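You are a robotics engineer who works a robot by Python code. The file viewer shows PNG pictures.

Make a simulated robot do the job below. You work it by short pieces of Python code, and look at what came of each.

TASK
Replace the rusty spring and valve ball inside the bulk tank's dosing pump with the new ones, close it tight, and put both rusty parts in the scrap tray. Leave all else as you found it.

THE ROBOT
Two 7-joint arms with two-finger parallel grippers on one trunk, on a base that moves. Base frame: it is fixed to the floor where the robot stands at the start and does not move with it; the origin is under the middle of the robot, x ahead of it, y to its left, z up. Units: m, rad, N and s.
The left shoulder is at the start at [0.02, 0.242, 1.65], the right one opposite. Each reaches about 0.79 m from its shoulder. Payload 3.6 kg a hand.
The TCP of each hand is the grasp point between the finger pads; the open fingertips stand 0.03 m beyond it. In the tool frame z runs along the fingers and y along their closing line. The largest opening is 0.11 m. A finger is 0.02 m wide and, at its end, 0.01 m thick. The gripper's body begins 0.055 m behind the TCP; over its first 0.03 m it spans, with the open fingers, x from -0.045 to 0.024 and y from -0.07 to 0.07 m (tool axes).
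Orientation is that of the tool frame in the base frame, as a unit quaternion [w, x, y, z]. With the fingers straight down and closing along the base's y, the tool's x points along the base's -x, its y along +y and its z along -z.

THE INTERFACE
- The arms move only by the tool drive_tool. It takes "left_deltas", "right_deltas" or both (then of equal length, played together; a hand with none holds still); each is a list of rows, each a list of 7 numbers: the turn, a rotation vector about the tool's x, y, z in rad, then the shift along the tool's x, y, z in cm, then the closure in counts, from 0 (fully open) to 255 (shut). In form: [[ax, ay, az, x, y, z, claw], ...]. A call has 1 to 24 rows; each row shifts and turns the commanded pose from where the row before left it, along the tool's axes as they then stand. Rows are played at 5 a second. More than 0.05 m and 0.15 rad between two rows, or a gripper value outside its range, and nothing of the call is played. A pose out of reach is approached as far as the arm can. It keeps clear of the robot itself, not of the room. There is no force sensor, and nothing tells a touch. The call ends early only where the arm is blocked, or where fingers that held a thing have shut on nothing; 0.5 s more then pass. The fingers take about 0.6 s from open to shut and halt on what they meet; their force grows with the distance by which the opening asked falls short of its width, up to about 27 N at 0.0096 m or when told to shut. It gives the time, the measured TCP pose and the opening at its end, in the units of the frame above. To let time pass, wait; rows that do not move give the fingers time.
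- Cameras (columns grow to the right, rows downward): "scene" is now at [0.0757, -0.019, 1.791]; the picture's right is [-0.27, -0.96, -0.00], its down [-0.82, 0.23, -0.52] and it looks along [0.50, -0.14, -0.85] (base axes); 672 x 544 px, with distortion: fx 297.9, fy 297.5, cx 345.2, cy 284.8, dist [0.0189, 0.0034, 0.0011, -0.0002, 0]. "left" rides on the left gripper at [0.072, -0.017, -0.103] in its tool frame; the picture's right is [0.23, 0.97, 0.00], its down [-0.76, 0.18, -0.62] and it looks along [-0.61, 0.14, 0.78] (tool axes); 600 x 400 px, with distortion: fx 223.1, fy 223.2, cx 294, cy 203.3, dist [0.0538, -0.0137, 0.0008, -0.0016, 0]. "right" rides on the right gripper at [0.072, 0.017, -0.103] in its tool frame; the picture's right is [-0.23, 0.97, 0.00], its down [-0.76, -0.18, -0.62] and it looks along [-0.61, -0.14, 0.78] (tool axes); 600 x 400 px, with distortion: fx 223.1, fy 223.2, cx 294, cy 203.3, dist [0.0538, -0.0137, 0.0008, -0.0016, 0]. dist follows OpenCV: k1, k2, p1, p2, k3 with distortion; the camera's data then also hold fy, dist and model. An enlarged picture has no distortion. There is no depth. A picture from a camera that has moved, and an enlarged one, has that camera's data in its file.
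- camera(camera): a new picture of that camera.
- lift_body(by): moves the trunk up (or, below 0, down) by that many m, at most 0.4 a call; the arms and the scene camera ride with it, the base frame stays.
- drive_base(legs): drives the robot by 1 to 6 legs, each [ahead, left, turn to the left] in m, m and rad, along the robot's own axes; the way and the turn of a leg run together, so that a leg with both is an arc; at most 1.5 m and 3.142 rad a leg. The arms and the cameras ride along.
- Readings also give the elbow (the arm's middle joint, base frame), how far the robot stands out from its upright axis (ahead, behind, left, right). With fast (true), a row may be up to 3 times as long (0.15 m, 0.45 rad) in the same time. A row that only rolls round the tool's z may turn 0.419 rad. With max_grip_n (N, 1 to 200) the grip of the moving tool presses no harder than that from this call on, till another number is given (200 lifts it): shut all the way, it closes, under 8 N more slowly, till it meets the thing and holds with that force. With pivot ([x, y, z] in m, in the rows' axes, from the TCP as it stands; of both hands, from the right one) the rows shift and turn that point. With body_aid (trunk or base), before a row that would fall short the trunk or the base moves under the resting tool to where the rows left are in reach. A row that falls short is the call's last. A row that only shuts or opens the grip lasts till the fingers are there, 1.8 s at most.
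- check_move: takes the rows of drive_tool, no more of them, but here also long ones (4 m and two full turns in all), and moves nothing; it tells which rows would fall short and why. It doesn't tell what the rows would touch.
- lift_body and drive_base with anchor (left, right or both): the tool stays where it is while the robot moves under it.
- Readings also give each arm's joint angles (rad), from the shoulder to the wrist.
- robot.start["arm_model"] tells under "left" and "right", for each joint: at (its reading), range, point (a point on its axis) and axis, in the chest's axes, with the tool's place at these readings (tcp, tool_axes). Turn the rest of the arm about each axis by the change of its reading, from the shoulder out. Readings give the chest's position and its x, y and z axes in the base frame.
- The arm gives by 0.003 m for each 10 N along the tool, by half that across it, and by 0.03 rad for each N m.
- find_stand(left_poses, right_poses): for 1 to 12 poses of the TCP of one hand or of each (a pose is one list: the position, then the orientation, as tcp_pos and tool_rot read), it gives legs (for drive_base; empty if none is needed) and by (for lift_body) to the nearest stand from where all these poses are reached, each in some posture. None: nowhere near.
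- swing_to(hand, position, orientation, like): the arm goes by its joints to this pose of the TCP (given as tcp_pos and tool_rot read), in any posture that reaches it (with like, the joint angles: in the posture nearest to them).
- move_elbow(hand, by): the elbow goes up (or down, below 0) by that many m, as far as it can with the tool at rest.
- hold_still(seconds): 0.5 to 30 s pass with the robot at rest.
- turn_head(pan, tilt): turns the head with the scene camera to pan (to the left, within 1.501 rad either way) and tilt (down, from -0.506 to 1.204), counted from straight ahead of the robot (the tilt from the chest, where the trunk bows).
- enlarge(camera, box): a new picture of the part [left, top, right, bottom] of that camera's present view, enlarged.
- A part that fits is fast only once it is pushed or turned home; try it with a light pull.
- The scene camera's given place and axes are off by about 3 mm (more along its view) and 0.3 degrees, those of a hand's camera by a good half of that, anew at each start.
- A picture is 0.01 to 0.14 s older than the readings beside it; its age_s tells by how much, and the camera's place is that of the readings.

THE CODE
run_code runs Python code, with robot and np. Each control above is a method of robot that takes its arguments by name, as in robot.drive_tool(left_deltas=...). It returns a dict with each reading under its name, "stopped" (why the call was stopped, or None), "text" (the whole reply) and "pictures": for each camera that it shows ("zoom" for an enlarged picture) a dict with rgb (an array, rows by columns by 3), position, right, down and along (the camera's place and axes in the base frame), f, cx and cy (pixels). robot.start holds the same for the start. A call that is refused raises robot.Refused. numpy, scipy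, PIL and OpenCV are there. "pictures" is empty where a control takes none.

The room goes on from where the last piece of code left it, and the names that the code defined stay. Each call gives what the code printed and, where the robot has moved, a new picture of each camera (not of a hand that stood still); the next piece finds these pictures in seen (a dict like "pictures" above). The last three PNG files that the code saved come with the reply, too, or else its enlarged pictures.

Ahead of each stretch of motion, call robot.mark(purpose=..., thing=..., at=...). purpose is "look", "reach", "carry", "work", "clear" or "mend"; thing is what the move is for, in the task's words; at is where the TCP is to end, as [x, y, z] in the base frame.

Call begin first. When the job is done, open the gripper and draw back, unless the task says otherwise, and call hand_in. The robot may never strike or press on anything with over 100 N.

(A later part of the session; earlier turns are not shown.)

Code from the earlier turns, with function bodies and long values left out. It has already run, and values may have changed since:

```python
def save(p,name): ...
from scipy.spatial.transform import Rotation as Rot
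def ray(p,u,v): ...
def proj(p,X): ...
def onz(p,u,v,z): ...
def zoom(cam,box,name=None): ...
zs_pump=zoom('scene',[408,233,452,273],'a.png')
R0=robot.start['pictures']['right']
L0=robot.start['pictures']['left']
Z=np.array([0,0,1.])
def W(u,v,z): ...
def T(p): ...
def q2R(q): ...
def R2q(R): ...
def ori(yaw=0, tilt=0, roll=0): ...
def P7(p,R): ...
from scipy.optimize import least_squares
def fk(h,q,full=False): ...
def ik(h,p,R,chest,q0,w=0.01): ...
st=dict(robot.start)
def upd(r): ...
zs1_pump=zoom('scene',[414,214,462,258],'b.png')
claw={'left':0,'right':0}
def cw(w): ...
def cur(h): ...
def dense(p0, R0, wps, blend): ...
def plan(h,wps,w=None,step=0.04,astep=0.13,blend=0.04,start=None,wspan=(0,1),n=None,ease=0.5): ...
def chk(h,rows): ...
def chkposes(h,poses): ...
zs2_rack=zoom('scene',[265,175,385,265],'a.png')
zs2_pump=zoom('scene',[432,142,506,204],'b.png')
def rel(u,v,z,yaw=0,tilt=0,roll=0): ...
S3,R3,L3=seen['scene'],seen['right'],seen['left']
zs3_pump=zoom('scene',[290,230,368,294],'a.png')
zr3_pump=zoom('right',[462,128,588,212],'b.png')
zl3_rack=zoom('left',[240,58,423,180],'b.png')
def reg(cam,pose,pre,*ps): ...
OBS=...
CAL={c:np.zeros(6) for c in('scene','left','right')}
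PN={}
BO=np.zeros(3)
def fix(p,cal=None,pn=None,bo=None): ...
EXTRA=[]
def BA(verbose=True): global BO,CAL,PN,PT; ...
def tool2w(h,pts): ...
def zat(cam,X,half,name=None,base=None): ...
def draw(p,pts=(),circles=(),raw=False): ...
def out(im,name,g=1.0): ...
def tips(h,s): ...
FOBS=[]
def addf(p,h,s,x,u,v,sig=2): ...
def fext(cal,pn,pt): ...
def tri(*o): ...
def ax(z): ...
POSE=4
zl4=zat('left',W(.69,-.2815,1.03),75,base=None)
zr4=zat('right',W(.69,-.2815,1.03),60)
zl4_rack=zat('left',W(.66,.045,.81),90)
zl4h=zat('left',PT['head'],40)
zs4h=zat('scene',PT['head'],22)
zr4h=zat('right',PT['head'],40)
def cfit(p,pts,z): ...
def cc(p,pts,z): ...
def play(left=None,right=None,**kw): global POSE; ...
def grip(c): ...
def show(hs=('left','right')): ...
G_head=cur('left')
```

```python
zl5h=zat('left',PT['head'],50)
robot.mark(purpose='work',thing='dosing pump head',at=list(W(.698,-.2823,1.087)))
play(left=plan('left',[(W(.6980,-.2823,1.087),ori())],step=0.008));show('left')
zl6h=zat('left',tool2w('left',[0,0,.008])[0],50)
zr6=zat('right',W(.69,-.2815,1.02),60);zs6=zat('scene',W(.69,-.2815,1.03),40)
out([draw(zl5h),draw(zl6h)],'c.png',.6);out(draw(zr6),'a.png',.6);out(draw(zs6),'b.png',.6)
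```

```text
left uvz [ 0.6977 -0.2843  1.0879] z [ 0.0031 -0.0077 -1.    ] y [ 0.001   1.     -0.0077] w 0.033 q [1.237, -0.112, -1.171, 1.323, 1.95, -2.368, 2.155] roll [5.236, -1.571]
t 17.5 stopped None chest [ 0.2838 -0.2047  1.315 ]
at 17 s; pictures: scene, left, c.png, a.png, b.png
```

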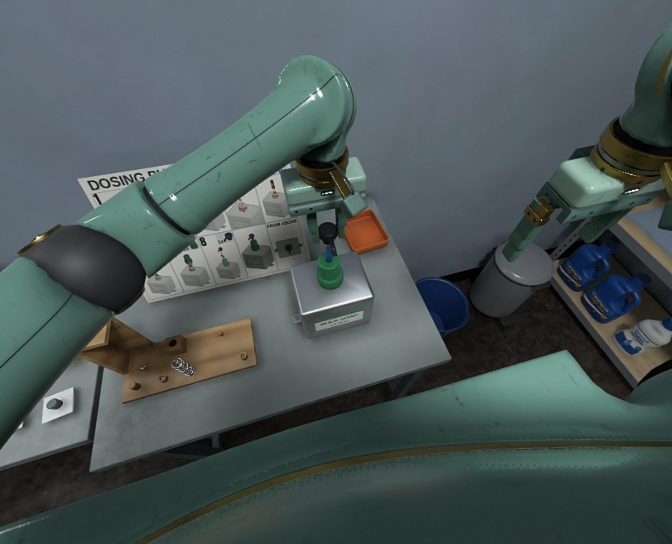

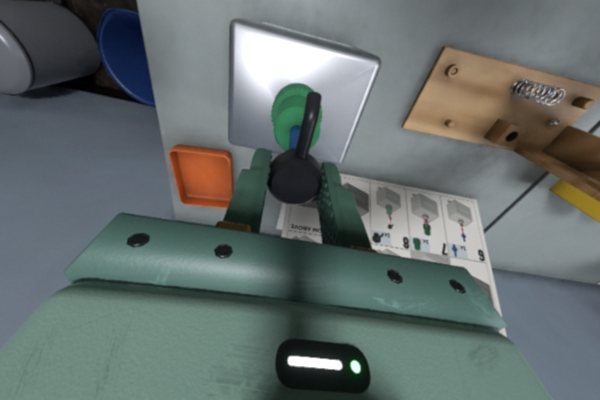

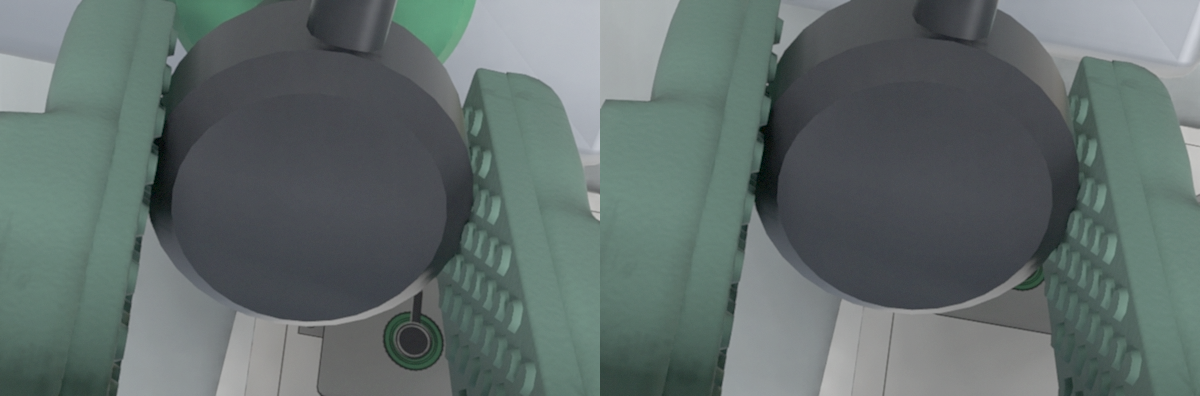

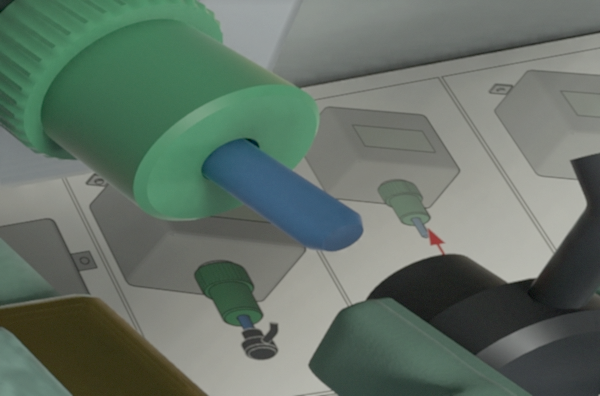

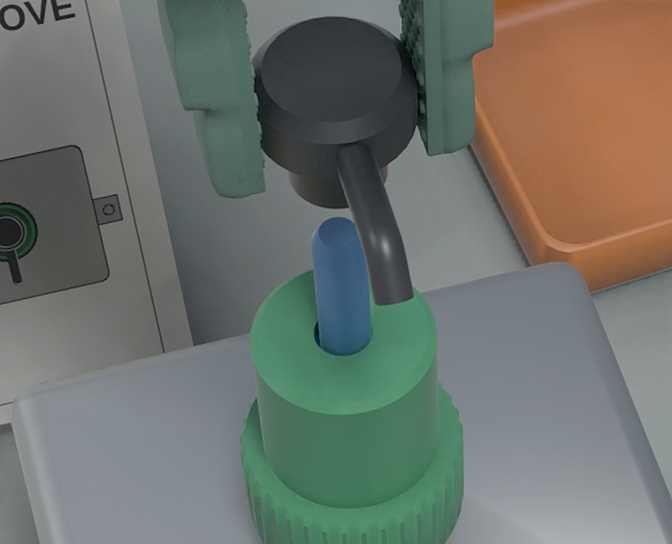

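```python
def intool(h,X,pose=None):
    p,R=pose or cur(h);return R.inv().apply(X-p)
print('stem top',T(tri((fix(zr6),338,232),(fix(zs6),337,231))[0]))
e=[(315,82),(315,309),(177,195),(452,195)]
for dz in(.006,.0075,.009):
    c,r=cfit(zl6h,e,cur('left')[0][2]-dz);print(intool('left',c),r)
def chest(): return np.array(st['chest position']),np.array(st['chest axes']).T
q=np.array(st['right_joint angles'])
for z in(1.07,0.985):
    q,er=ik('right',W(.697,-.283,z),ori(),chest(),q);print(q,er)
rl=plan('left',[(W(.6975,-.08,1.07),ori()),(W(.698,-.0135,.95),ori()),(W(.698,-.0135,.86),ori())],blend=.08)
rr=plan('right',[(W(.68,-.33,1.10),ori(roll=1.1)),(W(.697,-.283,1.07),ori(roll=1.2))],w=0.065,n=len(rl))
print(len(rl),len(rr));print(robot.check_move(left_deltas=rl+[rl[-1][:0]+[0]*6+[255]]*(len(rr)-len(rl)),right_deltas=rr)['text'])
```

```text
stem top [ 0.6976 -0.2831  1.0265]
[ 0.0021 -0.0002  0.006 ] 0.013574499781065888
[0.0011 0.     0.0075] 0.013761863284559321
[0.0001 0.0002 0.009 ] 0.013949226788015719
[ 1.1642  0.3873 -1.1573  1.7575  2.0521 -2.3517  2.1048] 1.0658135474479993e-05
[ 0.9638  0.3595 -1.1405  1.6668  1.7331 -2.1912  1.8877] 2.2247865390038145e-06
14 14
every row is in reach
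at 17 s; pictures: scene
```

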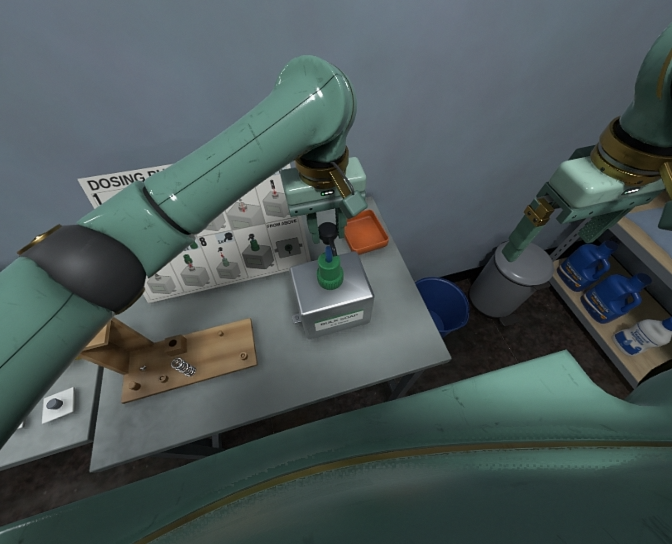

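```python
rr=plan('right',[(W(.68,-.33,1.10),ori(roll=.55)),(W(.697,-.283,1.065),ori(roll=.65))],w=0.065,n=len(rl))
robot.mark(purpose='carry',thing='dosing pump head',at=list(W(.698,-.0135,.83)))
play(left=rl,right=rr);show()
zl7=zat('left',W(.6975,-.0135,.81),60);zl7r=zat('left',W(.66,.09,.82),150)
zr7=zat('right',W(.697,-.283,1.0),60);zs7=zat('scene',W(.6975,-.0135,.82),45)
out([draw(zl7,[PT['peg']]),draw(zl7r,[PT[k] for k in('ball','bigpeg','peg','cupR','cupL','hole','spring')])],'a.png',.7)
out(draw(zr7,[W(.6976,-.2831,1.0265)],[(PT['ctop']-.002*Z,.0215)]),'b.png',.7);out(draw(zs7,[PT['peg']]),'c.png',.7)
```

```text
left uvz [ 0.6989 -0.0094  0.8591] z [-0.0025  0.0037 -1.    ] y [0.005  1.     0.0037] w 0.033 q [0.592, 0.461, -0.848, 1.496, 1.3, -1.904, 1.292] roll [4.363, -2.094]
right uvz [ 0.6964 -0.2846  1.0634] z [ 0.0023  0.0016 -1.    ] y [0.6041 0.7969 0.0027] w 0.0648 q [1.21, 0.408, -1.227, 1.758, 2.023, -2.25, 2.704] roll [0.349, -5.934]
t 20.8 stopped None chest [ 0.2838 -0.2045  1.3147]
at 21 s; pictures: scene, right, left, a.png, b.png, c.png
```

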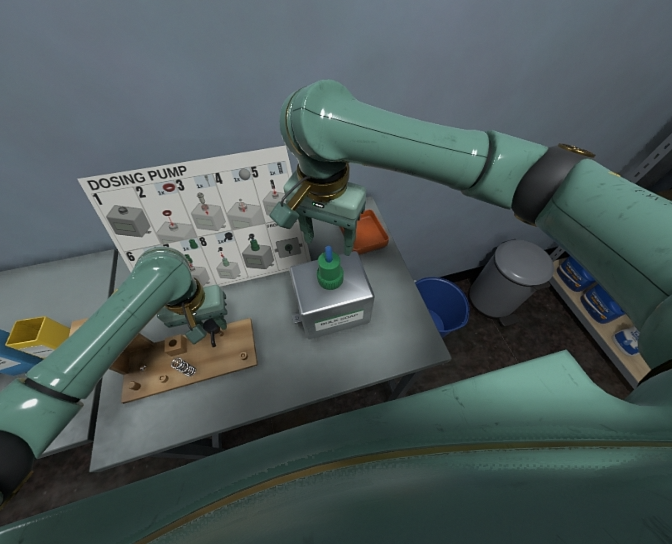

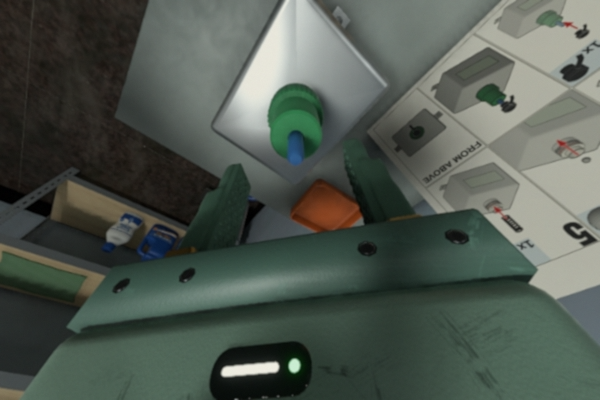

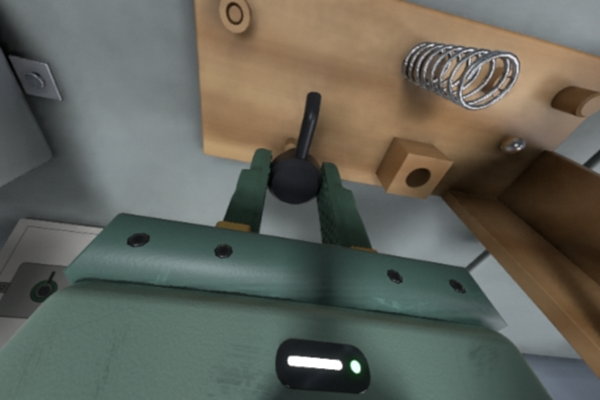

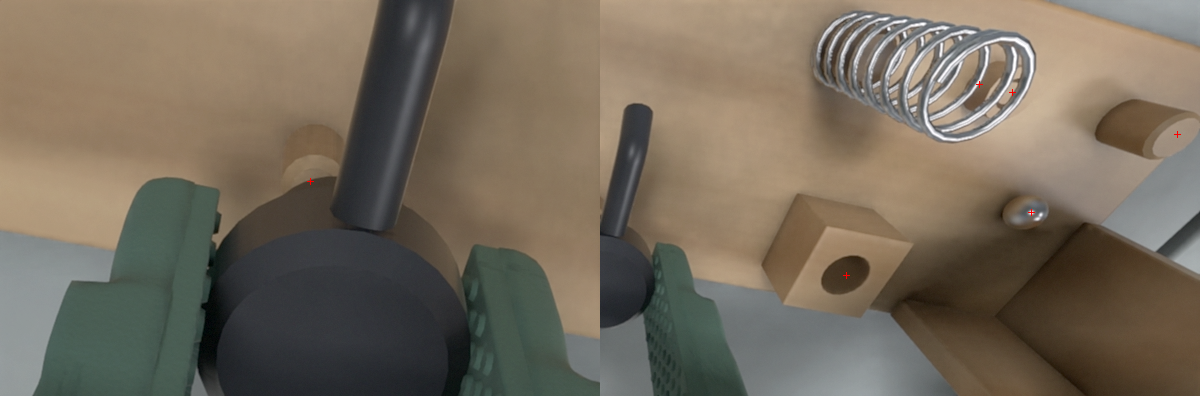

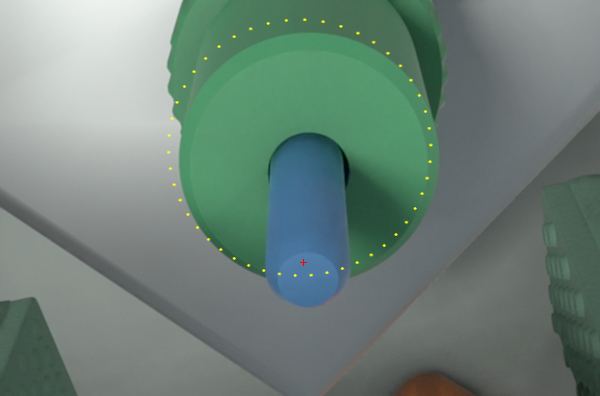

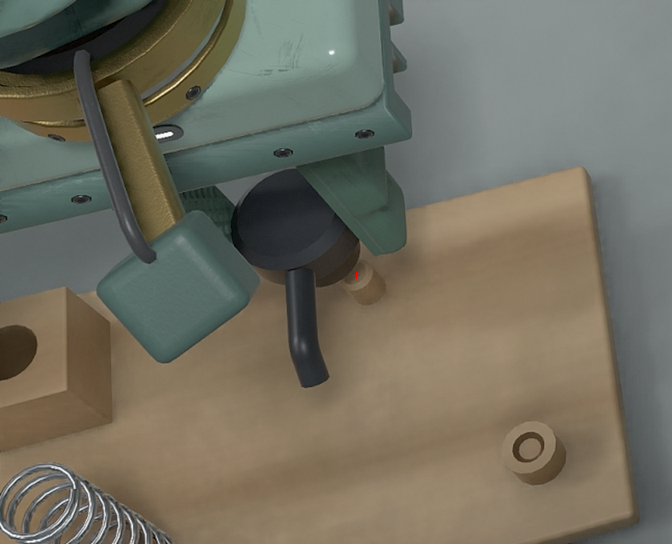

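```python
r=robot.camera(camera='right');print(r['text']);print(intool('right',np.array(zr7['position'])),intool('left',np.array(zl7['position'])))
SIGP={'s':np.array([.0004]*3+[.001]*3),'l':np.array([.001]*3+[.003]*3),'r':np.array([.001]*3+[.003]*3)}
def fext(cal,pn,pt):
    a,d,zt=pt['fg'];r=[(a-.009)/.002,(d-.001)/.001,(zt-.03)/.0007]
    for p,(P,R),w,s,x,u,v,sig in FOBS:
        own=p['cam']!='scene'
        r+=list((proj(fix(p,cal,{} if own else pn),P+R.apply([x*a,s*(w/2+d),zt]))[0]-[u,v])/(sig if own else 10))
    return r
EXTRA[:]=[fext]
def BA(verbose=True):
    global CAL,PN,BO,PT
    names=list(OBS);poses=sorted({o[0]['pose'] for v in OBS.values() for o in v});cams=list(CAL)
    def unpack(x):
        cal={c:x[6*i:6*i+6] for i,c in enumerate(cams)};k=18
        pn={c:x[k+6*i:k+6*i+6] for i,c in enumerate(poses)};k+=6*len(poses)
        return cal,pn,x[k:k+3],dict(zip(names,x[k+3:].reshape(-1,3)))
    def f(x):
        cal,pn,bo,pt=unpack(x);r=[]
        for n in names:
            for p,u,v in OBS[n]: r+=list((proj(fix(p,cal,pn,bo),pt[n])[0]-[u,v])/1.2)
        for c in cams: r+=list(cal[c]/(np.array([.002,.002,.004,.004,.004,.004])*(1 if c=='scene' else .6)))
        for c in poses: r+=list(pn[c]/SIGP[c[0]])
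        r+=list(bo/[.002,.002,.002])
        for e in EXTRA: r+=list(e(cal,pn,pt))
        return np.array(r)
    x0=np.r_[np.concatenate([CAL[c] for c in cams]),np.concatenate([PN.get(c,np.zeros(6)) for c in poses]),BO,np.concatenate([PT[n] if n in PT else tri(*OBS[n])[0] for n in names])]
    s=least_squares(f,x0,x_scale=.001,loss='soft_l1',f_scale=2);CAL,PN,BO,PT=unpack(s.x)
    sd=unpack(np.sqrt(np.diag(np.linalg.inv(s.jac.T@s.jac))))
    if verbose:
        print('cost',s.cost,'n',len(s.fun)-len(s.x),'BO',BO)
        for c in cams: print(c,CAL[c],'+-',sd[0][c])
        for n in names: print(n,T(PT[n]),'+-',sd[3][n],[round(float(np.linalg.norm(proj(fix(p),PT[n])[0]-[u,v])),1) for p,u,v in OBS[n]])
        for c in poses: print(c,PN[c])
OBS['ball'].append((zl7r,433,213));OBS['hole'].append((zl7r,246,275));OBS['spring'].append((zl7r,379,86));OBS['peg'].append((zl7,310,179));OBS['bigpeg'].append((zl7r,577,136))
OBS['peg'].append((zs7,357,276));OBS['cupR'].append((zs7,528,446))
OBS['ctop'].append(cc(zr7,[(308,50),(189,165),(428,160),(232,252),(386,252)],.992))
OBS['ctop'].append(cc(zs6,[(344,404),(259,338),(429,335),(300,277)],.992))
OBS['stem']=[(zr6,338,232),(zs6,337,231),(zr7,308,279)]
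BA()
```

```text
taken
[ 0.0714  0.0183 -0.1041] [ 0.0723 -0.0169 -0.1022]
circle [ 0.6991 -0.2835  0.992 ] 0.0195
circle [ 0.6962 -0.2826  0.992 ] 0.0195
cost 45.577036439536386 n 147 BO [-0.0011 -0.     -0.0011]
scene [ 0.0003  0.0026  0.0001 -0.003  -0.0013 -0.0019] +- [0.001  0.0011 0.0012 0.0016 0.0016 0.0018]
left [-0.001  -0.0013 -0.0007  0.0008 -0.0006 -0.0028] +- [0.0003 0.0005 0.0011 0.0019 0.0018 0.0018]
right [ 0.0002  0.0024  0.0006  0.0001 -0.0013 -0.0006] +- [0.0004 0.0005 0.0008 0.002  0.002  0.0014]
ball [0.6596 0.1527 0.7984] +- [0.0011 0.0008 0.0016] [0.2, 0.7, 0.9, 0.3, 0.5, 1.8, 0.6, 1.0]
bigpeg [0.6247 0.1651 0.8092] +- [0.0011 0.0008 0.0016] [0.4, 1.0, 1.4, 1.1, 0.9, 0.5, 0.3, 0.2]
peg [ 0.6978 -0.0134  0.8024] +- [0.001  0.0006 0.0015] [1.4, 0.6, 0.7, 0.8, 1.0, 0.1, 1.1, 0.6, 0.4, 1.0]
cupR [ 0.6291 -0.0594  0.8016] +- [0.0009 0.0006 0.0015] [0.3, 0.6, 0.9, 0.4, 1.7, 0.1, 0.3, 0.1, 1.1]
cupL [0.6262 0.1108 0.8005] +- [0.0012 0.0008 0.0018] [0.9, 0.5, 0.6, 1.0, 0.2]
hole [0.6914 0.0818 0.8201] +- [0.0011 0.0007 0.0016] [0.1, 0.5, 0.2, 0.8, 0.5, 0.5, 0.3]
spring [0.6266 0.0553 0.8559] +- [0.0009 0.0007 0.0014] [0.3, 0.1, 1.0, 0.5, 0.7, 0.5, 0.3]
head [ 0.699  -0.2823  1.0428] +- [0.0008 0.0005 0.0012] [1.1, 0.8, 1.9, 4.0, 0.5, 0.2, 0.3]
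ctop [ 0.6976 -0.283   0.991 ] +- [0.0008 0.0005 0.0013] [0.8, 0.7, 1.0, 1.5, 0.1, 0.5, 0.4, 0.4]
spout [ 0.6507 -0.2841  1.0287] +- [0.0008 0.0005 0.0012] [0.6, 0.6, 0.6, 1.6, 0.6]
fg [0.0091 0.0037 0.03  ] +- [0.0001 0.0003 0.0006] []
stem [ 0.6974 -0.2832  1.0287] +- [0.0008 0.0007 0.0014] [0.1, 0.1, 0.1]
left0 [ 0.0001  0.0001 -0.0003 -0.0005 -0.0004  0.    ]
left3 [-0.0003  0.0002 -0.0002  0.0001  0.0001 -0.0005]
left4 [-0.0005  0.0014  0.0004 -0.0014 -0.0005  0.0004]
left7 [ 0.0001  0.0006  0.0002 -0.0013 -0.0006 -0.0018]
right0 [-0.0002 -0.0002  0.0001  0.0014 -0.0012 -0.0005]
right3 [-0.0006 -0.0006  0.0004  0.0014 -0.0028 -0.0014]
right6 [ 0.0001  0.0002 -0.0001 -0.0005  0.0004  0.0006]
right7 [-0.0007 -0.0012 -0.0003  0.0021 -0.0011 -0.0004]
scene0 [-0.     -0.      0.     -0.0001 -0.0001 -0.0001]
scene1 [ 0.      0.      0.0001 -0.0001  0.0001  0.0003]
scene2 [ 0.      0.     -0.0001  0.     -0.     -0.    ]
scene3 [ 0.0001  0.      0.      0.0002  0.0001 -0.0002]
scene4 [-0.0001  0.0001  0.     -0.0004 -0.0005 -0.0001]
scene6 [ 0.0001 -0.0001  0.      0.0003  0.0003  0.    ]
scene7 [ 0.      0.     -0.     -0.0001  0.     -0.    ]
at 21 s; pictures: none, as the robot has not moved
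```

```python
def camRT(p):
    M=np.stack([p['right'],p['down'],p['along']],1);return np.array(p['position'],float),Rot.from_matrix(M)
CT={}
for h in('left','right'):
    P,R=np.array(robot.start[h+'_tcp_pos']),q2R(robot.start[h+'_tool_rot']);c,Rc=camRT(robot.start['pictures'][h])
    CT[h]=(R.inv().apply(c-P),R.inv()*Rc);print(h,CT[h][0])
def tcp_of(p):
    h=p['cam'];c,Rc=camRT(p);R=Rc*CT[h][1].inv();return c-R.apply(CT[h][0]),R
def sync():
    for h in('left','right'):
        p=robot.camera(camera=h)['pictures'][h];p['cam']=h;P,R=tcp_of(p);st[h+'_tcp_pos']=list(P);st[h+'_tool_rot']=R2q(R)
for p in(R3,zr3_pump,zr4,zr4h,zr6,zr7,L3,zl3_rack,zl4,zl4h,zl5h,zl6h,zl7):
    P,R=tcp_of(p);print(p['pose'],T(P),T(R.as_matrix()[:,2]))
sync();show()
def own(p): return fix(p,pn={})
print('peg by left cam',T(onz(own(zl7),310,179,PT['peg'][2])))
print('collar by right cam',T(onz(own(zr7),*OBS['ctop'][-2][1:],PT['ctop'][2])),T(onz(own(zr7),308,279,PT['stem'][2])))
zr7b=zat('right',W(.697,-.283,1.0),60)
out([draw(own(zr7),[PT['stem']],[(PT['ctop']-.002*Z,.0215)],raw=True),draw(own(zr7b),[PT['stem']],[(PT['ctop']-.002*Z,.0215)],raw=True)],'a.png')
out([draw(own(zr4),[PT['stem']],[(PT['ctop']-.002*Z,.0215)],raw=True),draw(own(zr6),[PT['stem']],[(PT['ctop']-.002*Z,.0215)],raw=True)],'b.png')
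```

```text
left [ 0.0724 -0.0161 -0.1015]
right [ 0.0717  0.0173 -0.1045]
right3 [ 0.5414 -0.5622  1.1525] [-0.0006  0.0001 -1.    ]
right3 [ 0.5414 -0.5622  1.1525] [-0.0006  0.0001 -1.    ]
right4 [ 0.5413 -0.5622  1.1523] [-0.0007  0.0002 -1.    ]
right4 [ 0.5413 -0.5622  1.1523] [-0.0007  0.0002 -1.    ]
right6 [ 0.5413 -0.5624  1.1522] [-0.0007  0.0006 -1.    ]
right7 [ 0.6971 -0.2841  1.063 ] [ 0.0019  0.001  -1.    ]
left3 [ 0.609  -0.0147  1.0951] [ 0.0033 -0.0035 -1.    ]
left3 [ 0.609  -0.0147  1.0951] [ 0.0033 -0.0035 -1.    ]
left4 [ 0.6965 -0.2805  1.0907] [-0.0053  0.0045 -1.    ]
left4 [ 0.6965 -0.2805  1.0907] [-0.0053  0.0045 -1.    ]
left5 [ 0.6987 -0.2827  1.053 ] [ 0.0014 -0.0033 -1.    ]
left6 [ 0.697  -0.284   1.0888] [ 0.0027 -0.0062 -1.    ]
left7 [ 0.6987 -0.0099  0.8596] [-0.0048  0.0039 -1.    ]
left uvz [ 0.6987 -0.0099  0.8596] z [-0.0048  0.0039 -1.    ] y [0.0006 1.     0.0039] w 0.033 q [0.592, 0.461, -0.848, 1.496, 1.3, -1.904, 1.292] roll [4.363, -2.094]
right uvz [ 0.6971 -0.2841  1.063 ] z [ 0.0019  0.001  -1.    ] y [0.6051 0.7962 0.0019] w 0.0648 q [1.21, 0.408, -1.227, 1.758, 2.023, -2.25, 2.704] roll [0.349, -5.934]
t 20.8 stopped None chest [ 0.2838 -0.2045  1.3147]
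peg by left cam [ 0.6967 -0.0136  0.8024]
collar by right cam [ 0.6995 -0.2839  0.991 ] [ 0.6992 -0.284   1.0287]
at 21 s; pictures: a.png, b.png
```

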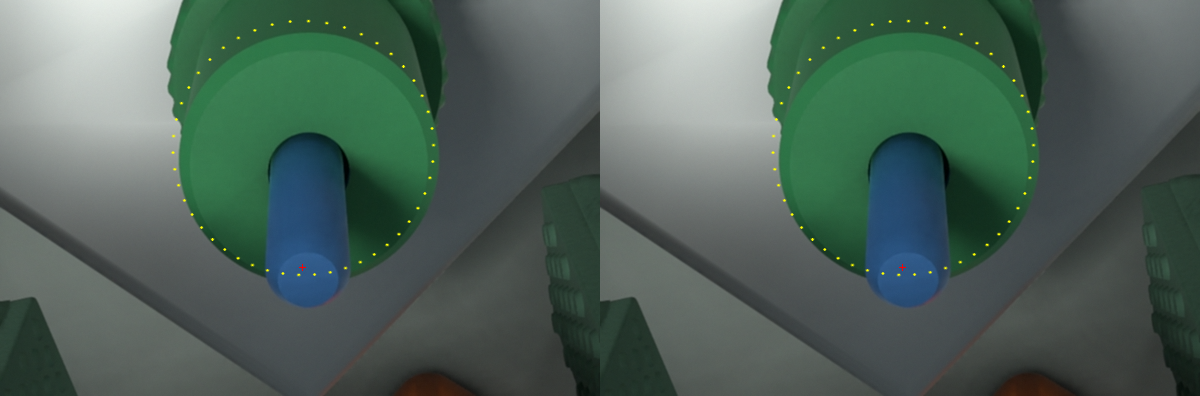

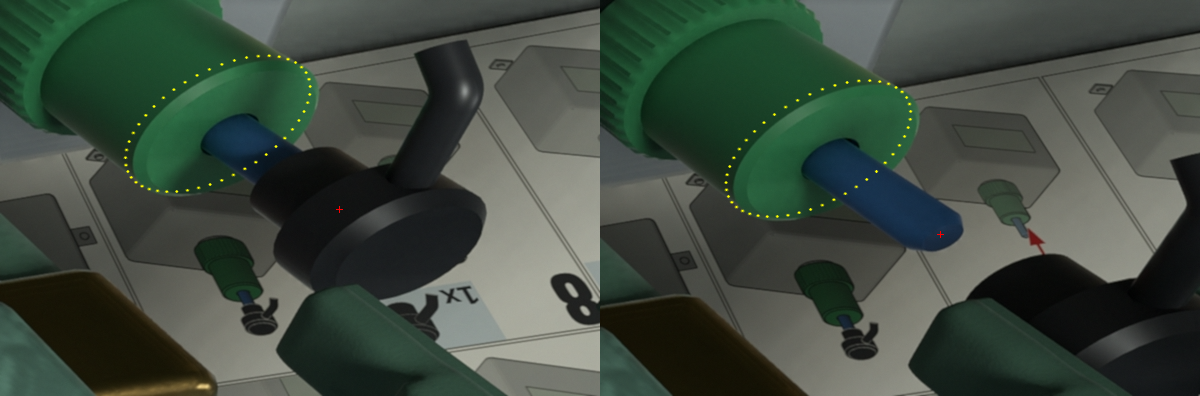

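```python
def mkR(z,y):
    z=W(*z);y=W(*y);z/=np.linalg.norm(z);y-=z*(y@z);y/=np.linalg.norm(y);return Rot.from_matrix(np.stack([np.cross(y,z),y,z],1))
L0['cam']='left';R0['cam']='right'
pairs={'left':[(L0,(np.array(robot.start['left_tcp_pos']),q2R(robot.start['left_tool_rot']))),(L3,FOBS[0][1]),(zl4,FOBS[-1][1]),(zl5h,G_head),
  (zl6h,(W(.6977,-.2843,1.0879),mkR((.0031,-.0077,-1),(.001,1,-.0077)))),(zl7,(W(.6989,-.0094,.8591),mkR((-.0025,.0037,-1),(.005,1,.0037))))],
 'right':[(R0,(np.array(robot.start['right_tcp_pos']),q2R(robot.start['right_tool_rot']))),(R3,FOBS[3][1]),(zr7,(W(.6964,-.2846,1.0634),mkR((.0023,.0016,-1),(.6041,.7969,.0027))))]}
for h in pairs:
    ps=np.array([R.inv().apply(camRT(p)[0]-P) for p,(P,R) in pairs[h]]);rs=Rot.concatenate([R.inv()*camRT(p)[1] for p,(P,R) in pairs[h]])
    print(h,ps.mean(0),ps.std(0),(rs.mean().inv()*rs).as_rotvec().std(0));print(rs.mean().as_matrix().T)
    CT[h]=(np.array([.072,-.017 if h=='left' else .017,-.103]),rs.mean())
def tl(p,cal=None):
    q=dict(p);c,R=CT[p['cam']];M=R.as_matrix();q.update(position=c,right=M[:,0],down=M[:,1],along=M[:,2],pre=0);return fix(q,cal,{})
def fext(cal,pn,pt):
    a,d,zt=pt['fg'];r=[(a-.009)/.002,(d-.001)/.001,(zt-.03)/.0007]
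    for p,(P,R),w,s,x,u,v,sig in FOBS:
        X=np.array([x*a,s*(w/2+d),zt])
        r+=list((proj(tl(p,cal),X)[0]-[u,v])/sig if p['cam']!='scene' else (proj(fix(p,cal,pn),P+R.apply(X))[0]-[u,v])/10)
    return r
EXTRA[:]=[fext]
SIGP={k:np.array([.0008]*3+[.0012]*3) for k in 'slr'}
BA();print(PT['fg'])
def avgpose(a,b): return (a[0]+b[0])/2,Rot.concatenate([a[1],b[1]]).mean()
for h,p in(('left',zl7),('right',zr7)):
    P,R=avgpose(tcp_of(p),pairs[h][-1][1]);st[h+'_tcp_pos']=list(P);st[h+'_tool_rot']=R2q(R)
def own(p,pose=None):
    P,R=pose or p.get('tcp') or cur(p['cam']);q=tl(p);q.update(position=P+R.apply(q['position']),**{k:R.apply(q[k]) for k in('right','down','along')});return q
show()
print('peg by left cam',T(onz(own(zl7),310,179,PT['peg'][2])))
print('collar by right cam',T(onz(own(zr7),*OBS['ctop'][-2][1:],PT['ctop'][2])),T(onz(own(zr7),308,279,PT['stem'][2])))
print('board corner',T(tri((fix(zs7),584,166),(fix(zl3_rack),24,263),(fix(zs2_rack),623,286))[0]))
print('peg r',cfit(zl7,[(283,178),(312,155),(335,165),(292,162)],.8024),cfit(zs7,[(372,276),(357,290),(358,262)],.8024)[1])
```

```text
left [ 0.0729 -0.0162 -0.1029] [0.0007 0.0004 0.001 ] [0.0008 0.0014 0.0019]
[[ 0.226   0.9741 -0.0003]
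 [-0.762   0.1767 -0.623 ]
 [-0.6068  0.141   0.7822]]
right [ 0.0723  0.0176 -0.1034] [0.0011 0.0005 0.0014] [0.0006 0.0015 0.0009]
[[-0.2279  0.9737 -0.0001]
 [-0.7616 -0.1784 -0.623 ]
 [-0.6066 -0.1419  0.7822]]
cost 32.44193683838575 n 147 BO [-0.0005 -0.0001 -0.0012]
scene [ 0.0001  0.0028 -0.0005 -0.0037 -0.0018 -0.0014] +- [0.0011 0.0012 0.0012 0.0017 0.0016 0.0016]
left [-0.0001 -0.0012 -0.0018  0.0005 -0.0005 -0.002 ] +- [0.0003 0.0005 0.0011 0.0017 0.0015 0.0015]
right [ 0.0002  0.0002  0.0009 -0.0003 -0.0006 -0.0005] +- [0.0003 0.0005 0.0008 0.0018 0.0017 0.0013]
ball [0.6586 0.1533 0.7995] +- [0.001  0.0007 0.0015] [0.3, 0.7, 1.0, 0.3, 0.4, 1.9, 0.7, 1.1]
bigpeg [0.6237 0.1657 0.8104] +- [0.0009 0.0007 0.0015] [0.4, 0.9, 1.3, 1.2, 0.8, 0.4, 0.5, 0.4]
peg [ 0.6966 -0.0127  0.8033] +- [0.0009 0.0005 0.0015] [1.5, 0.8, 0.7, 0.7, 1.1, 0.1, 1.2, 0.8, 0.7, 0.9]
cupR [ 0.628  -0.0586  0.8025] +- [0.0008 0.0005 0.0014] [0.3, 0.7, 0.9, 0.4, 1.7, 0.1, 0.3, 0.1, 1.0]
cupL [0.6252 0.1114 0.8015] +- [0.0011 0.0007 0.0017] [0.9, 0.4, 0.6, 1.0, 0.2]
hole [0.6903 0.0824 0.8211] +- [0.001  0.0007 0.0015] [0.1, 0.5, 0.2, 0.7, 0.4, 0.5, 0.3]
spring [0.6256 0.056  0.8569] +- [0.0008 0.0006 0.0013] [0.2, 0.1, 1.0, 0.5, 0.7, 0.6, 0.4]
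head [ 0.6982 -0.2816  1.0431] +- [0.0007 0.0005 0.0011] [1.2, 0.8, 1.8, 4.2, 0.7, 0.2, 0.4]
ctop [ 0.6968 -0.2823  0.9913] +- [0.0007 0.0005 0.0012] [0.7, 0.6, 1.0, 1.4, 0.3, 0.6, 0.7, 1.0]
spout [ 0.65   -0.2834  1.0289] +- [0.0007 0.0005 0.0011] [0.6, 0.5, 0.5, 1.5, 0.3]
fg [0.009  0.0035 0.0297] +- [0.0001 0.0002 0.0006] []
stem [ 0.6967 -0.2825  1.0282] +- [0.0008 0.0005 0.0013] [0.6, 1.0, 0.3]
left0 [ 0.      0.     -0.0001 -0.0001  0.      0.0001]
left3 [-0.0003 -0.0001 -0.0002  0.0003 -0.0001 -0.0002]
left4 [-0.0006  0.0012  0.0004 -0.0005 -0.0003  0.0003]
left7 [-0.      0.0004  0.0001 -0.0002 -0.0001 -0.0006]
right0 [-0.0001 -0.0001  0.      0.0002 -0.0001 -0.0001]
right3 [-0.0006  0.      0.0005  0.     -0.0007  0.    ]
right6 [ 0.0003  0.0012 -0.0003 -0.0006  0.0004  0.0007]
right7 [-0.0011 -0.0005 -0.0002  0.0003 -0.0004 -0.0001]
scene0 [-0.     -0.0001  0.0001 -0.0001  0.0001 -0.0001]
scene1 [ 0.0001 -0.      0.0003 -0.      0.0001  0.0003]
scene2 [-0.      0.0001 -0.0004  0.0001 -0.0002  0.    ]
scene3 [ 0.0001  0.      0.      0.0001  0.     -0.0003]
scene4 [-0.0003  0.0002  0.     -0.0003 -0.0004 -0.0001]
scene6 [0.0002 0.     0.0001 0.0001 0.0002 0.    ]
scene7 [ 0.0001  0.0002 -0.0001 -0.0002 -0.     -0.    ]
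[0.0096 0.0009 0.0297]
left uvz [ 0.6987 -0.0092  0.8586] z [-0.0032  0.0039 -1.    ] y [0.0032 1.     0.0039] w 0.033 q [0.592, 0.461, -0.848, 1.496, 1.3, -1.904, 1.292] roll [4.363, -2.094]
right uvz [ 0.6969 -0.2843  1.0639] z [ 0.0019  0.0015 -1.    ] y [0.6048 0.7964 0.0024] w 0.0648 q [1.21, 0.408, -1.227, 1.758, 2.023, -2.25, 2.704] roll [0.349, -5.934]
t 20.8 stopped None chest [ 0.2838 -0.2045  1.3147]
peg by left cam [ 0.6965 -0.0129  0.8033]
collar by right cam [ 0.6976 -0.2821  0.9913] [ 0.6973 -0.2824  1.0282]
board corner [ 0.7228 -0.0813  0.7896]
peg r (array([ 0.6678, -0.2018,  0.8024]), np.float64(0.004548427118647209)) 0.004699960194581137
at 21 s; pictures: none, as the robot has not moved
```

```python
CMD={h:cur(h) for h in('left','right')}
_play2=play
def play(left=None,right=None,**kw):
    keep={h:cur(h) for h in('left','right')}
    try: r=_play2(left,right,**kw)
    finally:
        for h,rows in(('left',left),('right',right)):
            p=robot.camera(camera=h)['pictures'][h];p['cam']=h;P,R=avgpose(tcp_of(p),cur(h));st[h+'_tcp_pos']=list(P);st[h+'_tool_rot']=R2q(R)
            if rows:
                c,Rc=CMD[h]
                for w in rows: c=c+Rc.apply(np.array(w[3:6])/100);Rc=Rc*Rot.from_rotvec(w[:3])
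                CMD[h]=(c,Rc);print('  ',h,'at',T(P),'meas-cmd mm',np.round(1000*T(P-c),1),'mrad',np.round(1000*T((R*Rc.inv()).as_rotvec())))
    return r
_zat=zat
def zat(cam,X,half,name=None):
    p=_zat(cam,X,half,name)
    if cam!='scene': p['tcp']=cur(cam)
    return p
robot.mark(purpose='carry',thing='dosing pump head',at=list(W(.6972,-.0128,.8295)))
play(left=plan('left',[(W(.6972,-.0128,.846),ori())],step=.01))
err=T(cur('left')[0])[:2]-[.6972,-.0128];print(err)
if np.linalg.norm(err)<.0013:
    play(left=plan('left',[(W(.6972,-.0128,.843),ori()),(W(.6972,-.0128,.8295),ori())],step=.006))
show('left')
zs8=zat('scene',W(.6975,-.0135,.81),30);zl8=zat('left',tool2w('left',[0,0,.008])[0],50)
out(draw(zs8,[PT['peg']],[(W(.6966,-.0128,.7905),.01)]),'a.png',.6);out([draw(zl6h),draw(zl8)],'b.png',.6)
```

```text
left at [ 0.6966 -0.0139  0.847 ] meas-cmd mm [-0.6 -1.1  1. ] mrad [ 2. -5.  4.]
[-0.0006 -0.0011]
   left at [ 0.6967 -0.0132  0.8303] meas-cmd mm [-1.  -1.4  1.9] mrad [ 3. -3.  1.]
left uvz [ 0.6967 -0.0132  0.8303] z [-0.0024  0.0009 -1.    ] y [0.0031 1.     0.0008] w 0.033 q [0.572, 0.429, -0.862, 1.412, 1.222, -1.803, 1.22] roll [4.189, -2.269]
t 22.5 stopped None chest [ 0.2839 -0.2045  1.3137]
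at 23 s; pictures: scene, left, a.png, b.png
```

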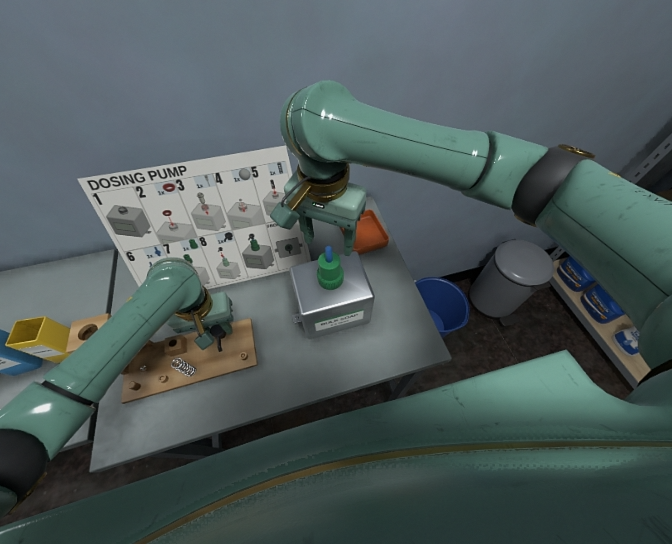

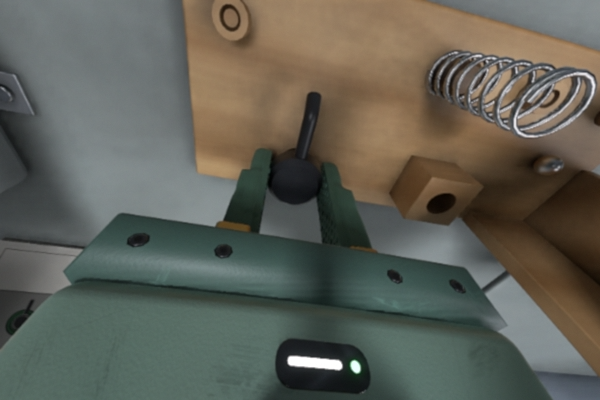

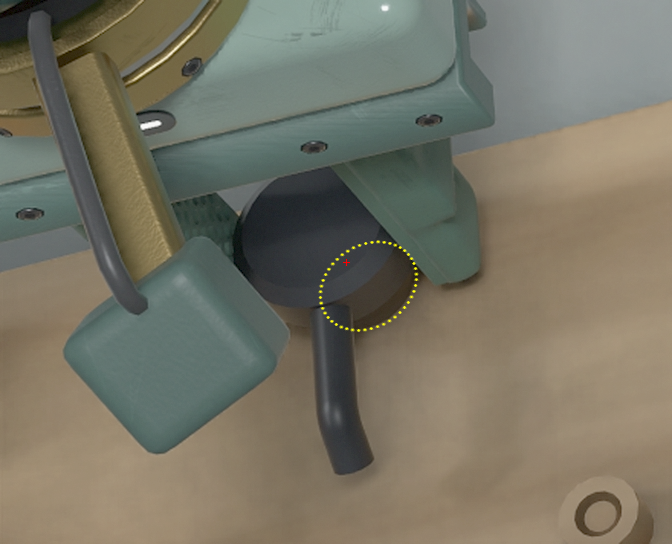

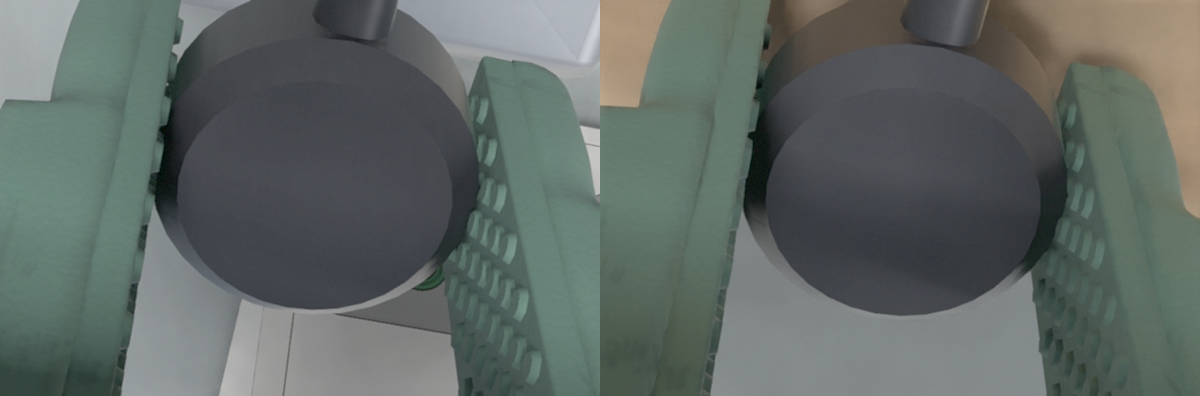

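```python
HEAD_REST=cur('left')
def pv(h,P,R,pts): return proj(own(L3 if h=='left' else R3,(P,R)),np.array(pts)).round()
for c in[(.62,-.05,1.12,-.3),(.62,-.05,1.10,-.3),(.62,-.06,1.10,-.45),(.65,-.06,1.10,-.45)]:
    print(c,pv('left',W(*c[:3]),ori(c[3]),[W(.697,-.282,z) for z in(.92,.99,1.05)]).tolist())
robot.mark(purpose='clear',thing='dosing pump head',at=list(W(.62,-.06,1.10)))
play(left=grip(cw(.052)))
play(left=plan('left',[(W(.697,-.013,.90),ori()),(W(.62,-.06,1.10),ori(-.4))],w=.035,wspan=(.4,1)))
robot.mark(purpose='reach',thing='dosing pump collar',at=list(W(.6972,-.2822,.985)))
play(right=plan('right',[(W(.6972,-.2822,1.03),ori(roll=.75)),(W(.6972,-.2822,.985),ori(roll=.9))],w=.058,step=.025));show()
zr9=zat('right',W(.697,-.282,1.0),80);zs9=zat('scene',W(.6975,-.0135,.81),30);zl9=zat('left',W(.697,-.282,.98),70)
out([draw(own(zr9),[PT['stem']],[(PT['ctop']-.002*Z,.0215)],raw=True),draw(zl9)],'a.png',.7);out(draw(zs9,[PT['peg']],[(W(.6966,-.0128,.8205),.014)]),'b.png',.6)
```

```text
(0.62, -0.05, 1.12, -0.3) [[144.0, 166.0], [114.0, 193.0], [77.0, 227.0]]
(0.62, -0.05, 1.1, -0.3) [[136.0, 172.0], [103.0, 203.0], [61.0, 241.0]]
(0.62, -0.06, 1.1, -0.45) [[163.0, 190.0], [138.0, 222.0], [106.0, 261.0]]
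(0.65, -0.06, 1.1, -0.45) [[151.0, 173.0], [121.0, 204.0], [83.0, 242.0]]
   left at [ 0.6963 -0.0144  0.8307] meas-cmd mm [-1.4 -2.6  2.3] mrad [ 2. -3.  1.]
   left at [ 0.6194 -0.0571  1.0988] meas-cmd mm [-2.8 -0.4  0.7] mrad [ 4. -4.  3.]
   right at [ 0.6961 -0.2827  0.9847] meas-cmd mm [-1.5  0.9 -0.7] mrad [-0.  3.  3.]
left uvz [ 0.6196 -0.057   1.0988] z [-0.0017  0.     -1.    ] y [ 0.3869  0.9221 -0.0006] w 0.0354 q [1.155, 0.653, -1.119, 2.166, 2.271, -2.435, 1.923] roll [5.236, -1.396]
right uvz [ 0.6961 -0.2827  0.9847] z [-0.0028 -0.0015 -1.    ] y [ 0.7821  0.6232 -0.0032] w 0.058 q [1.019, 0.375, -1.211, 1.665, 1.751, -2.128, 2.782] roll [0.175, -5.934]
t 27.1 stopped None chest [ 0.2836 -0.2046  1.3137]
at 27 s; pictures: scene, right, left, a.png, b.png
```

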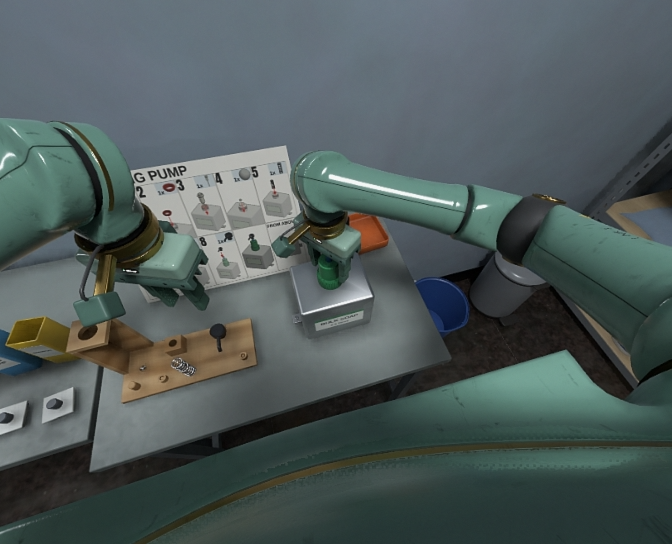

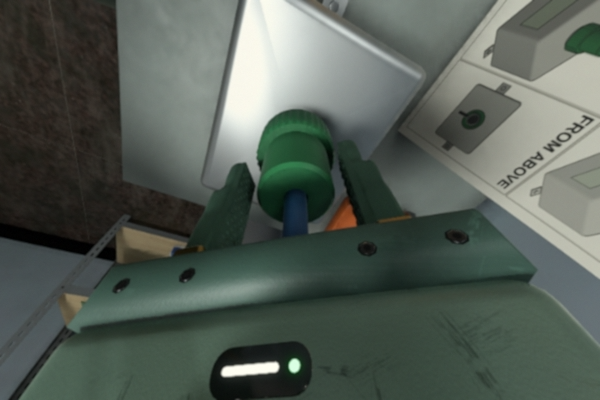

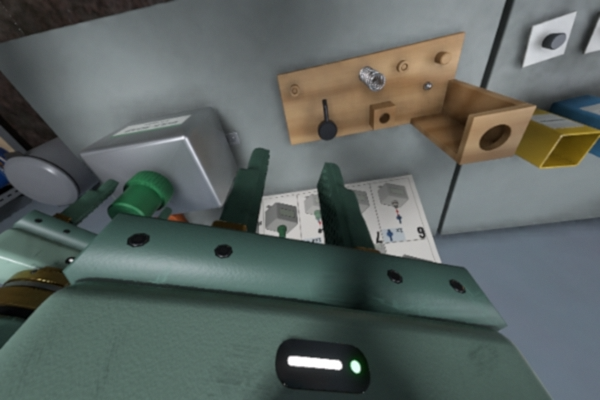

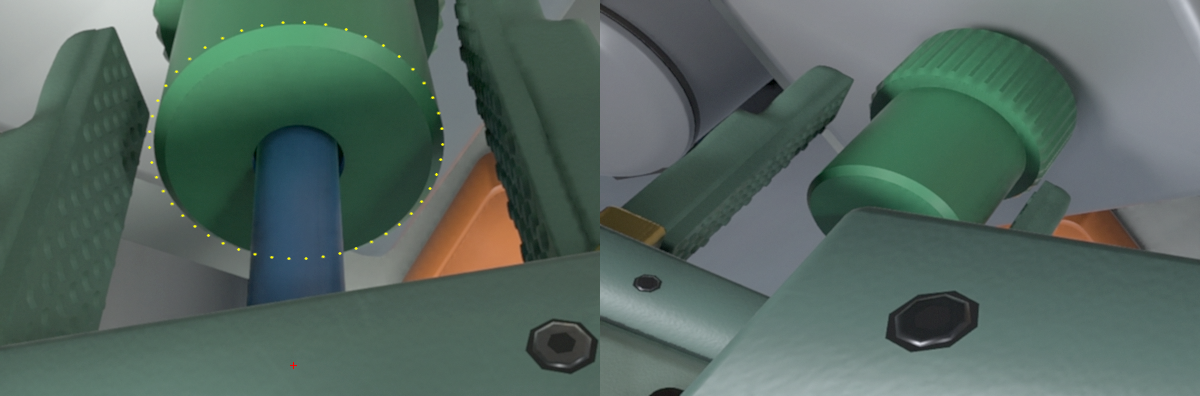

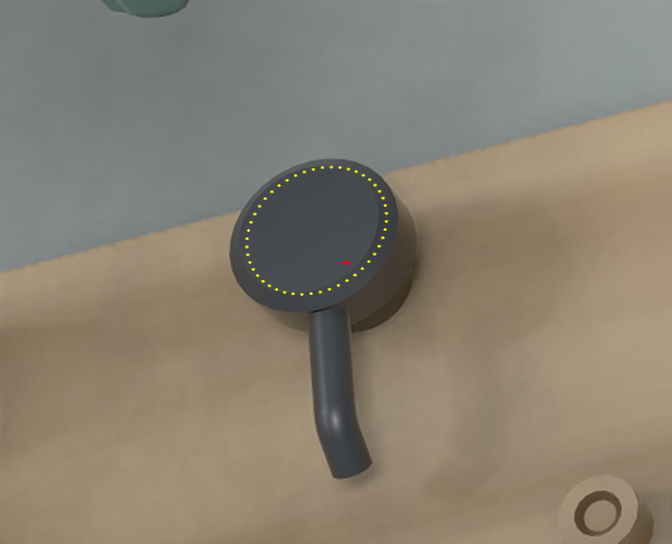

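```python
robot.mark(purpose='work',thing='dosing pump collar',at=list(W(.6972,-.2822,.987)))
play(right=plan('right',[(W(.6972,-.2823,.985),ori(roll=.9))],w=.05)+grip(255));show('right')
def csnap():
    return [zoom_('right',[230,95,365,235]),zoom_('left',[100,160,185,222]),zoom_('scene',[300,250,362,300])]
def zoom_(cam,box):
    p=zoom(cam,box);p['cam']=cam;p['pose']=cam+str(POSE);p['pre']=0
    if cam!='scene': p['tcp']=cur(cam)
    return p
C0=csnap();G_collar0=cur('right')
def rollrows(a,dz,c=255,step=.33):
    n=int(np.ceil(abs(a)/step*1.2));t=np.arange(n+1)/n;s=np.diff(.6*t+.4*(3*t*t-2*t**3))
    return [[0,0,float(a*k),0,0,float(-100*dz*k),c] for k in s]
play(right=rollrows(-3.14,0.0015));show('right')
C1=csnap()
for i,n in enumerate('abc'): out([draw(C0[i]),draw(C1[i])],n+'.png',.7)
```

```text
right at [ 0.6982 -0.2815  0.9852] meas-cmd mm [-0.5  1.7 -0.5] mrad [-2.  3. -2.]
right uvz [ 0.6982 -0.2815  0.9852] z [ 0.     -0.0015 -1.    ] y [ 0.7866  0.6174 -0.0009] w 0.0419 q [1.021, 0.375, -1.211, 1.663, 1.747, -2.124, 2.786] roll [0.175, -5.934]
t 28.2 stopped None chest [ 0.2837 -0.2042  1.3137]
   right at [ 0.6987 -0.282   0.9864] meas-cmd mm [-0.1  1.2 -0.8] mrad [ 3.  3. -3.]
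right uvz [ 0.6987 -0.282   0.9864] z [ 0.0004  0.0029 -1.    ] y [-0.7881 -0.6156 -0.0021] w 0.0419 q [0.869, 0.305, -0.993, 1.669, 1.731, -2.36, -0.311] roll [3.316, -2.793]
t 31.0 stopped None chest [ 0.2841 -0.2047  1.3132]
at 31 s; pictures: scene, right, a.png, b.png, c.png
```

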